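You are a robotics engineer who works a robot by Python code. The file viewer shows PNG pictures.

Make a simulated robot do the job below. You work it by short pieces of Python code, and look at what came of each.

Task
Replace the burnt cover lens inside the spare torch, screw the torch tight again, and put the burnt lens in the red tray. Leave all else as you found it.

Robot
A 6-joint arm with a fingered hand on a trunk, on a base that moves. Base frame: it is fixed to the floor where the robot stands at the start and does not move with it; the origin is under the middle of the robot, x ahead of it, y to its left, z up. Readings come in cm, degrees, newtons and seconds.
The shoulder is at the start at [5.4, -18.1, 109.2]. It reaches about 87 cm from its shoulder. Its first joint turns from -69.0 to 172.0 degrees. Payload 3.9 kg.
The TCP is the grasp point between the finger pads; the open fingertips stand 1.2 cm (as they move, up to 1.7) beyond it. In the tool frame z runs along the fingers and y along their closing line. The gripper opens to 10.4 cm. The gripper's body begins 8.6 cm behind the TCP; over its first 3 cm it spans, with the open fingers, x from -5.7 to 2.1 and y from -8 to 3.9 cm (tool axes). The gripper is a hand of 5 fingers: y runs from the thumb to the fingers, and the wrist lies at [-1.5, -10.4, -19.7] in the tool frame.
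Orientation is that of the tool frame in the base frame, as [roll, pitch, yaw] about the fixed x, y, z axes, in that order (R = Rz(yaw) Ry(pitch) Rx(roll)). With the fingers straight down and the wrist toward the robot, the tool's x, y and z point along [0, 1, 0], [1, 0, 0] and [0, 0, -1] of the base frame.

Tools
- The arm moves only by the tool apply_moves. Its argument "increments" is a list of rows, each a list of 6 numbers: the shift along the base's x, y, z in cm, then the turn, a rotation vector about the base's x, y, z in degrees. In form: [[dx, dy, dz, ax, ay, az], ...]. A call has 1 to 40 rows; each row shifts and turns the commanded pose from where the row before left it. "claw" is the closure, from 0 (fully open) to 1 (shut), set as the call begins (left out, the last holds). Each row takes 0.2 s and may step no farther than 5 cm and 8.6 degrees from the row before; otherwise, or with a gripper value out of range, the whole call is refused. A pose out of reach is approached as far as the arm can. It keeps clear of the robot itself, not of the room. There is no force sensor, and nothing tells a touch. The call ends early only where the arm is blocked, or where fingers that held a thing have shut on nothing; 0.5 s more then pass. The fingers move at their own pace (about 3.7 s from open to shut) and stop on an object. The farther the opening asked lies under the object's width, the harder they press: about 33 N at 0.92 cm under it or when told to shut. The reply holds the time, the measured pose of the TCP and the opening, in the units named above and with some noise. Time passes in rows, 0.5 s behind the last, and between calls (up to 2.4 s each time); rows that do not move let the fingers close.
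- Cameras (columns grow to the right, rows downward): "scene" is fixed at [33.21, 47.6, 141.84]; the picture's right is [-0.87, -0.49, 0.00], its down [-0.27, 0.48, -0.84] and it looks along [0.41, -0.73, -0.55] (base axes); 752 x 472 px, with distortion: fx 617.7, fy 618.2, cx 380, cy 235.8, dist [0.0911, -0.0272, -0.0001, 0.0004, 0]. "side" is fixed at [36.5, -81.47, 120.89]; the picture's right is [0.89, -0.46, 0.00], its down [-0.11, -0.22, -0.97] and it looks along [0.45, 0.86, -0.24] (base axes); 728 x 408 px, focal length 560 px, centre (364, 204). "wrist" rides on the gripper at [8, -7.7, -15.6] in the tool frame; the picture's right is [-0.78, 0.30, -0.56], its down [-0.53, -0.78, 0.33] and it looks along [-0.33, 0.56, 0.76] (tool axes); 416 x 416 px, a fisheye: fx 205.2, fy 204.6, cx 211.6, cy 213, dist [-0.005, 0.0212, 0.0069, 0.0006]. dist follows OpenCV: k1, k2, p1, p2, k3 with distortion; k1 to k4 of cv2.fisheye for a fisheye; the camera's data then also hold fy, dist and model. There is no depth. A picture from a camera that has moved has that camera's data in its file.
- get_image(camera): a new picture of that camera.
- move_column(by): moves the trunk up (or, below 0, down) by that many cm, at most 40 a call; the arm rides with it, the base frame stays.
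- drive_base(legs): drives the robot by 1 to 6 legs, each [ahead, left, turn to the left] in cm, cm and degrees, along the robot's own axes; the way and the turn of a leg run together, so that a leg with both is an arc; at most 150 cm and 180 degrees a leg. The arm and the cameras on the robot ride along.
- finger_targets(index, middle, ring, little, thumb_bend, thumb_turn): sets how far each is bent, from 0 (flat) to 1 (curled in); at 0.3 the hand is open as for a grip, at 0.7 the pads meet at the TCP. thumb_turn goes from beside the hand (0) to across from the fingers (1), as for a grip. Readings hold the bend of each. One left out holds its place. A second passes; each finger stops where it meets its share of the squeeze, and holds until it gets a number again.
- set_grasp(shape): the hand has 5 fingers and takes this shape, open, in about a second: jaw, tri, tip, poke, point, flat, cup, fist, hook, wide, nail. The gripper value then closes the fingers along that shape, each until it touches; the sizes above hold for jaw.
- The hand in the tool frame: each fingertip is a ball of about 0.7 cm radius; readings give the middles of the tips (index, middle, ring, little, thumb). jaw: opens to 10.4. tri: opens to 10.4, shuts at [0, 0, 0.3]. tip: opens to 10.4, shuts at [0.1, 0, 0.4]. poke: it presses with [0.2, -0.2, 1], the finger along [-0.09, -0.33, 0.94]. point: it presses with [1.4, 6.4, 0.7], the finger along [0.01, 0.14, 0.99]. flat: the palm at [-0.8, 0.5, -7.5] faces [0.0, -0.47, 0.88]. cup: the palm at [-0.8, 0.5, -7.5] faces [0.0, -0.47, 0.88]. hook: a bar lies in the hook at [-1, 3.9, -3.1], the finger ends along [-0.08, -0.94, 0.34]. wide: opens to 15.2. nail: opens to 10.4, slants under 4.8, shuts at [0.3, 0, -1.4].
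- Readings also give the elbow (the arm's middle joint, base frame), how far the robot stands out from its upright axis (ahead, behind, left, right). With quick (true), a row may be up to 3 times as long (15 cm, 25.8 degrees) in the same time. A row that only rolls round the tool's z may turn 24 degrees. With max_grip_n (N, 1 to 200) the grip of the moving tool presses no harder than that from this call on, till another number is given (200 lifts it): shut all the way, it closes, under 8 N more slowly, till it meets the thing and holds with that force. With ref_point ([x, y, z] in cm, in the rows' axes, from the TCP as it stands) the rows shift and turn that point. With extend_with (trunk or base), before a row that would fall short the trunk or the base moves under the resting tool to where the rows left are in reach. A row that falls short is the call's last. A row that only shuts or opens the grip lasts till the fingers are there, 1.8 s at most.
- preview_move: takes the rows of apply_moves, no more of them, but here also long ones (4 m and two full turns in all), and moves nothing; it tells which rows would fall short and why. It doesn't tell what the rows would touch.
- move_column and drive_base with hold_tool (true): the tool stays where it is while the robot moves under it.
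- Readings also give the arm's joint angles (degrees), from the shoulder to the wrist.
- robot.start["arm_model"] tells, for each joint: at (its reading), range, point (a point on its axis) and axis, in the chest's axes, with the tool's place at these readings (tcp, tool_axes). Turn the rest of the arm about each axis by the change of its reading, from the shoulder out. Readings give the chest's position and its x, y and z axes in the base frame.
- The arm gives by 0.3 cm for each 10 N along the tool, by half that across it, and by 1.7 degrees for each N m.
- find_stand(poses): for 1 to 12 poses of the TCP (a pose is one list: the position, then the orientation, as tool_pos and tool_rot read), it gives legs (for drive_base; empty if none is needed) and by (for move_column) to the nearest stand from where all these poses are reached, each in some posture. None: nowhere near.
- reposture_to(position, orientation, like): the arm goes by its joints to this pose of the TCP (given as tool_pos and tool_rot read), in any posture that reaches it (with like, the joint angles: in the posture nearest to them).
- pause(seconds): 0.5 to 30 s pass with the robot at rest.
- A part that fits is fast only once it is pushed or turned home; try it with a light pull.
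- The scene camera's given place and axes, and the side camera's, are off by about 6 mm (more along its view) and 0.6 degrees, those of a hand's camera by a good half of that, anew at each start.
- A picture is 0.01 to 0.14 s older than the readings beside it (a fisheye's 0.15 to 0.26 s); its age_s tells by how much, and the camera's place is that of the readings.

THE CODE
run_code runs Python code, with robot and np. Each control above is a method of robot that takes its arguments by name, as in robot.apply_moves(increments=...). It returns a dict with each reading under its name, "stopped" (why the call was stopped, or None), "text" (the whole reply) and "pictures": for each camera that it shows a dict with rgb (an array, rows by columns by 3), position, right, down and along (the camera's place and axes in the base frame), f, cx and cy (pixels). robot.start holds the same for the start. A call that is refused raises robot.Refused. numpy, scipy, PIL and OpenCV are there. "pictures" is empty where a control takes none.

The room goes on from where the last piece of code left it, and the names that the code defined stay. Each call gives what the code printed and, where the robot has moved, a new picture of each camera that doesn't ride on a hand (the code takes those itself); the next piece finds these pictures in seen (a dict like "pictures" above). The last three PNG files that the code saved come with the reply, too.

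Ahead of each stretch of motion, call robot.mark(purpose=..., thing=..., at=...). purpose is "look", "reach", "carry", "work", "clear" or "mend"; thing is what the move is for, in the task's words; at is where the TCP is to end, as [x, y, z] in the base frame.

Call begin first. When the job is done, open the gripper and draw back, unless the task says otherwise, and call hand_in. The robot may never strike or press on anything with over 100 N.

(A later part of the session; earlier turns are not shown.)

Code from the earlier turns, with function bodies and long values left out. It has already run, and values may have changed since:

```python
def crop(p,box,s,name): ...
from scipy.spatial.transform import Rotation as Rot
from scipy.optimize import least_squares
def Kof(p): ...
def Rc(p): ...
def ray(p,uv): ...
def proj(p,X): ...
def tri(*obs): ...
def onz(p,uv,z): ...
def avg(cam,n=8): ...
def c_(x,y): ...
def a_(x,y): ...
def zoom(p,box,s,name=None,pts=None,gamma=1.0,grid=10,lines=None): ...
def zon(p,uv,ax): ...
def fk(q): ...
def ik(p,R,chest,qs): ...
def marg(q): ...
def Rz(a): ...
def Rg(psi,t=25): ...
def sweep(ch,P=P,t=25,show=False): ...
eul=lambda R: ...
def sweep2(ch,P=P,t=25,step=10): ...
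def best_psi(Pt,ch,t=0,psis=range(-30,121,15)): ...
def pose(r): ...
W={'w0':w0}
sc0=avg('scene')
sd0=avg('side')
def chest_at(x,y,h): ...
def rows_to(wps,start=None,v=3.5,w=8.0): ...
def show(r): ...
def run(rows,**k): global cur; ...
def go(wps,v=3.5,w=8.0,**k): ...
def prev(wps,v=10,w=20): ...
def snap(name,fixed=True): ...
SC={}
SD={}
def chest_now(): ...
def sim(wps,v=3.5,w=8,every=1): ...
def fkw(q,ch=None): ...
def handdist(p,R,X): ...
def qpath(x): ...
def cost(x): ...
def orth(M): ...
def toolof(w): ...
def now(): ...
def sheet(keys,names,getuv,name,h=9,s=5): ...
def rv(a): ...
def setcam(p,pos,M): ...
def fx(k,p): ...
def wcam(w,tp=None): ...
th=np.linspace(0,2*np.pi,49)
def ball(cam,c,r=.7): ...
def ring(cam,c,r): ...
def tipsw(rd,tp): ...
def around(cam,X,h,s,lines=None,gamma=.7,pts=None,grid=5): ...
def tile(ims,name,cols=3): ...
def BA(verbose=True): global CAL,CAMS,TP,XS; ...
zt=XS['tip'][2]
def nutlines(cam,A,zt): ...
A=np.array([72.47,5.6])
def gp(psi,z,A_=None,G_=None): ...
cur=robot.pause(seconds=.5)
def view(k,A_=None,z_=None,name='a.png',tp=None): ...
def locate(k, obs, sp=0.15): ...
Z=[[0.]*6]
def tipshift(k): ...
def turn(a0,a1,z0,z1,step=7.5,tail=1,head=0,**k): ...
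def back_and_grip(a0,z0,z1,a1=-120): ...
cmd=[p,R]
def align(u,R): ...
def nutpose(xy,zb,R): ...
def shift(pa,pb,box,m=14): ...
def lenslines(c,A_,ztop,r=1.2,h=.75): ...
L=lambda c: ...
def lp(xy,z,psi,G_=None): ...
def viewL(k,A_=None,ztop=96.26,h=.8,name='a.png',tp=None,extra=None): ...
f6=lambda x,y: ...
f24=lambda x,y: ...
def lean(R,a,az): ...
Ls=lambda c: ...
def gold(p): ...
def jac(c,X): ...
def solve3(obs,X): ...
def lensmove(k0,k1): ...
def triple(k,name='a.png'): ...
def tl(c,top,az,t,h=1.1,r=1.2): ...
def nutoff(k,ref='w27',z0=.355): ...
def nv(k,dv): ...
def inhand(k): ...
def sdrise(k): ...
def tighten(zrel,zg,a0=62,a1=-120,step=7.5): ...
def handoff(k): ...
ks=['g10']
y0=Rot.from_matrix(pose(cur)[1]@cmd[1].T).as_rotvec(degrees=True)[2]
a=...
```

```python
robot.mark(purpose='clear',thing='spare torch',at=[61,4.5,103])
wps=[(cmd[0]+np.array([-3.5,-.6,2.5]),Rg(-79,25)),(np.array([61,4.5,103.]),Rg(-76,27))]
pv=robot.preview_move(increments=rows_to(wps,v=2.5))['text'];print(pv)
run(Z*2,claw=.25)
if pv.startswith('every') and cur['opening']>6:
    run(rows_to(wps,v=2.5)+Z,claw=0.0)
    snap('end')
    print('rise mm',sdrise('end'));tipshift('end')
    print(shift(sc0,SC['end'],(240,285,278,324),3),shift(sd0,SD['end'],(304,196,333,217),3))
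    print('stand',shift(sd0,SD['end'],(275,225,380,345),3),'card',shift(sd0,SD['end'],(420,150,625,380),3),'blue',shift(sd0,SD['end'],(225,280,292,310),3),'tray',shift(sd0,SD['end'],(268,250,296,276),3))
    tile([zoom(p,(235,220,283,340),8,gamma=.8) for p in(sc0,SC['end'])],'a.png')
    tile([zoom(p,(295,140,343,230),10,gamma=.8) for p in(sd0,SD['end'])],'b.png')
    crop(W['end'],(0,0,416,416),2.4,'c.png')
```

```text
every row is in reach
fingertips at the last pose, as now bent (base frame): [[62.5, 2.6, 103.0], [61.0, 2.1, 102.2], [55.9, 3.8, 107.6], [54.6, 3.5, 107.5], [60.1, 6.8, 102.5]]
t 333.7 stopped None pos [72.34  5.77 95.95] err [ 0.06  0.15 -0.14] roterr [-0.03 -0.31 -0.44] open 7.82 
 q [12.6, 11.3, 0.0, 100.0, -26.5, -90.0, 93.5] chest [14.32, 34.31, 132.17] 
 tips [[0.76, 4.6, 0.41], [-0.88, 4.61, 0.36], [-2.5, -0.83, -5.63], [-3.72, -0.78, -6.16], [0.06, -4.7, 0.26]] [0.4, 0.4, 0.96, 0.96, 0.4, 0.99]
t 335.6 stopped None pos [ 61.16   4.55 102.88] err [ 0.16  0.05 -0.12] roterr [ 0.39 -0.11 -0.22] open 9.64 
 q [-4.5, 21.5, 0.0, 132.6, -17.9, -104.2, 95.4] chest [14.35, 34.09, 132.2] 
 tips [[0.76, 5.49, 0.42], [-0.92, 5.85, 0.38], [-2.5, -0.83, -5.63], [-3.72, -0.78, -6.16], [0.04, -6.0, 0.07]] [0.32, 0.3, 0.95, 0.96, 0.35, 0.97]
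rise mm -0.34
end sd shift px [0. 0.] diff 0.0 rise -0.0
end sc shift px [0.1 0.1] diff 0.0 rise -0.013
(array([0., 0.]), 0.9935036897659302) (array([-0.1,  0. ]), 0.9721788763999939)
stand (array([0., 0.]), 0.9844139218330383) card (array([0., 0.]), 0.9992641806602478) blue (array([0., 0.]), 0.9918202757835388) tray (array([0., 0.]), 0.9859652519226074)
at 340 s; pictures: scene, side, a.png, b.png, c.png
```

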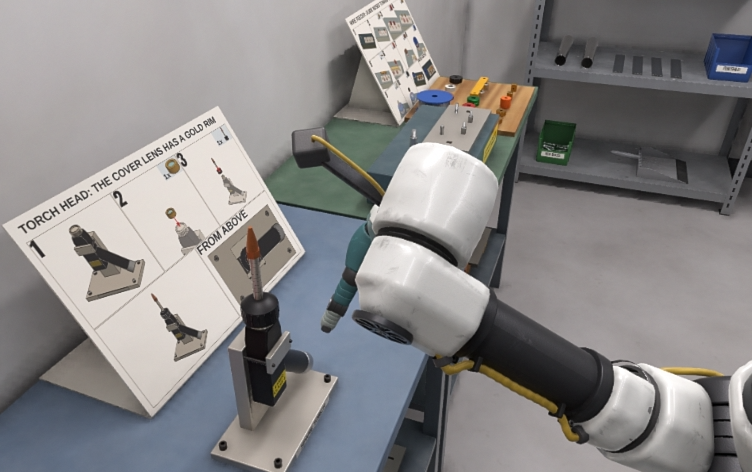

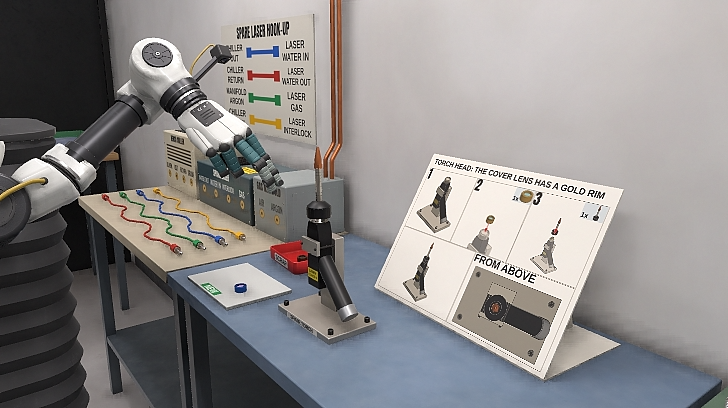

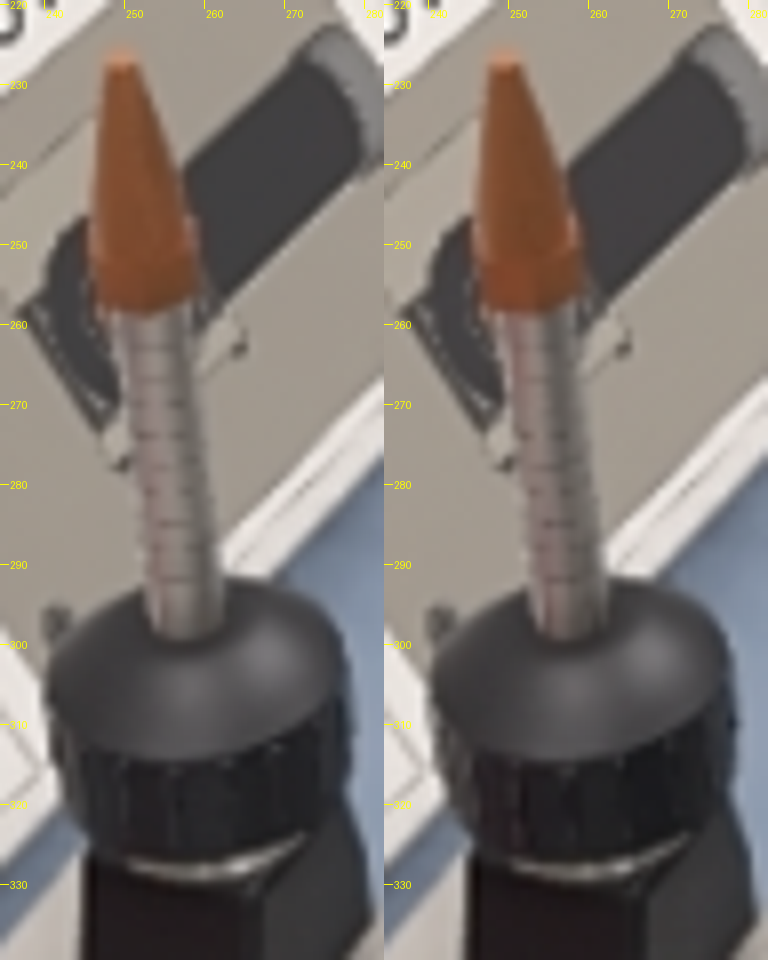

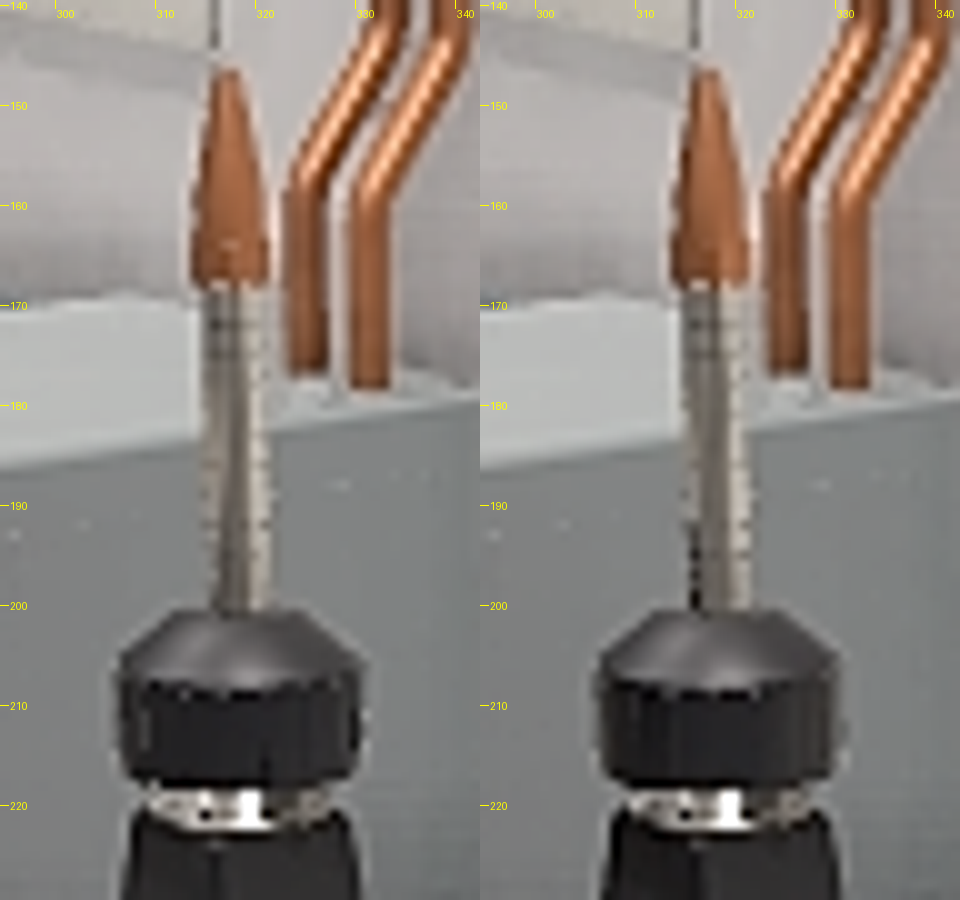

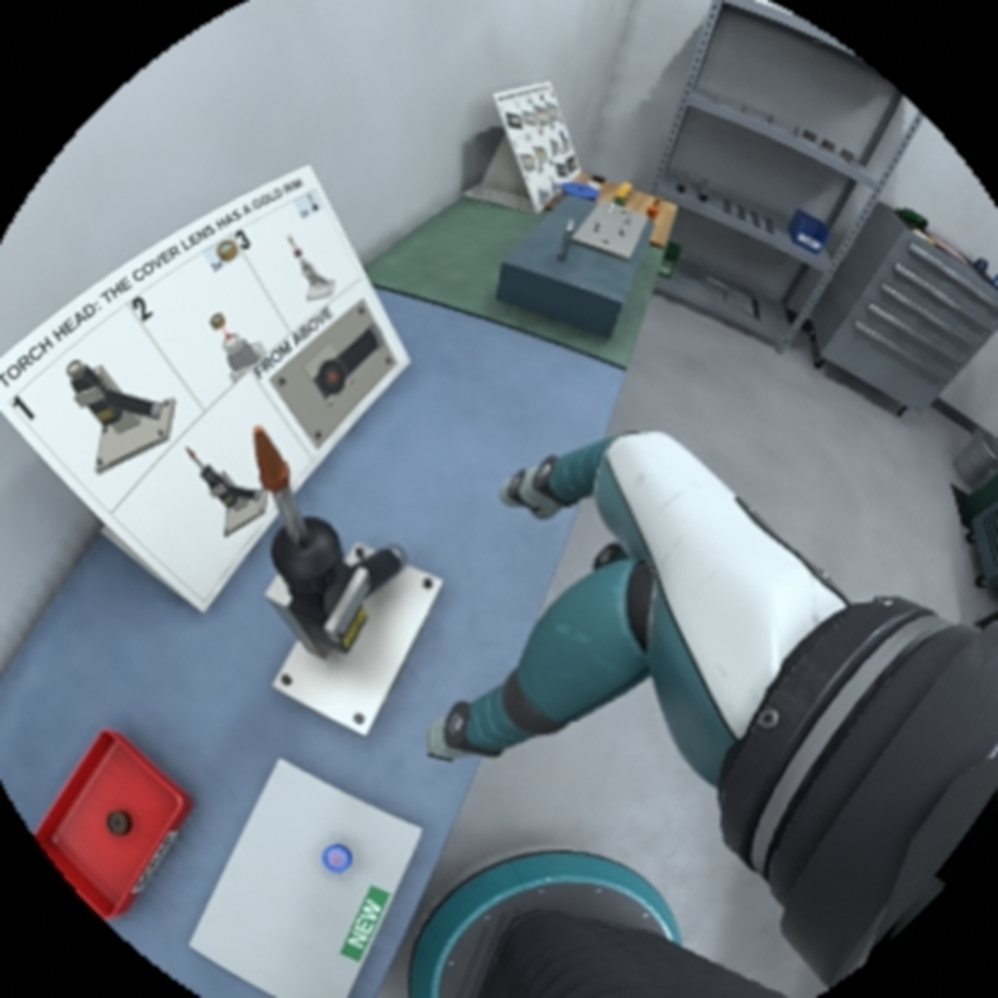

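```python
from scipy.ndimage import gaussian_filter
from scipy.spatial import ConvexHull
box=(205,168,246,227);UU,VV=np.meshgrid(np.arange(box[0],box[2]),np.arange(box[1],box[3]));PP=np.c_[UU.ravel(),VV.ravel()]
def mask(k):
    a=W[k]['rgb'][box[1]:box[3],box[0]:box[2]].astype(float);return np.clip(((a[...,0]-a[...,1])/(a.mean(-1)+10)+.05)/.3,0,1)
def hullm(uv):
    e=ConvexHull(uv).equations;d=(PP@e[:,:2].T+e[:,2]).max(1);return d.reshape(UU.shape)
def model(c,x,g):
    T=np.r_[A,zt]+x[:3];an=np.radians(x[3]+60*np.arange(6));H=g[0]*np.c_[np.cos(an),np.sin(an),0*an];C=np.c_[np.cos(th[:-1:2]),np.sin(th[:-1:2]),0*th[:-1:2]]
    d=np.minimum(hullm(proj(c,np.r_[T+H-[0,0,g[1]],T+H-[0,0,g[2]]])),hullm(proj(c,np.r_[T+g[3]*C,T+g[4]*C-[0,0,g[5]]])))
    return 1/(1+np.exp(np.clip(d/.4,-30,30)))
ks=['w6','w7','f120','g9','h79','h93','h107','h120','g10','i67','i79'];g=np.array([.78,3.0,3.6,.22,.62,2.6]);XX={}
CM={k:wcam(W[k]) for k in ks};MK={k:mask(k) for k in ks}
for it in range(2):
    for k in ks:
        st=[XX[k]] if k in XX else [np.r_[0,0,0,a0] for a0 in(0,20,40)]
        XX[k]=min((least_squares(lambda x:(model(CM[k],x,g)-MK[k]).ravel(),x0,x_scale=[.1,.1,.1,10],max_nfev=25) for x0 in st),key=lambda s:s.cost).x
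    g=least_squares(lambda g:np.concatenate([(model(CM[k],XX[k],g)-MK[k]).ravel() for k in ks]),g,max_nfev=12).x
print(g);print({k:round(XX[k][3]%60,1) for k in ks})
tile([zoom(p,(243,243,266,300),16,gamma=1.2,grid=5) for p in(sc0,avg('scene',16))],'a.png')
```

```text
[0.79 2.72 3.58 0.19 0.74 2.9 ]
{'w6': np.float64(15.0), 'w7': np.float64(7.5), 'f120': np.float64(15.6), 'g9': np.float64(14.9), 'h79': np.float64(52.3), 'h93': np.float64(41.9), 'h107': np.float64(30.0), 'h120': np.float64(18.5), 'g10': np.float64(20.5), 'i67': np.float64(22.4), 'i79': np.float64(16.4)}
at 346 s; pictures: a.png
```

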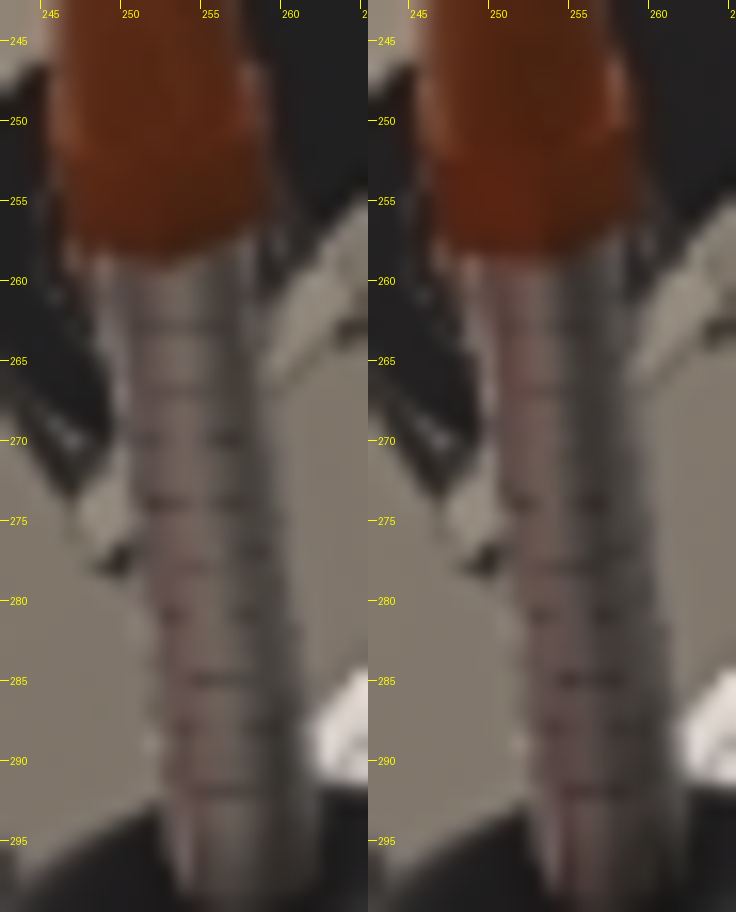

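Request:
hand_in()

```text
Handed in.
```

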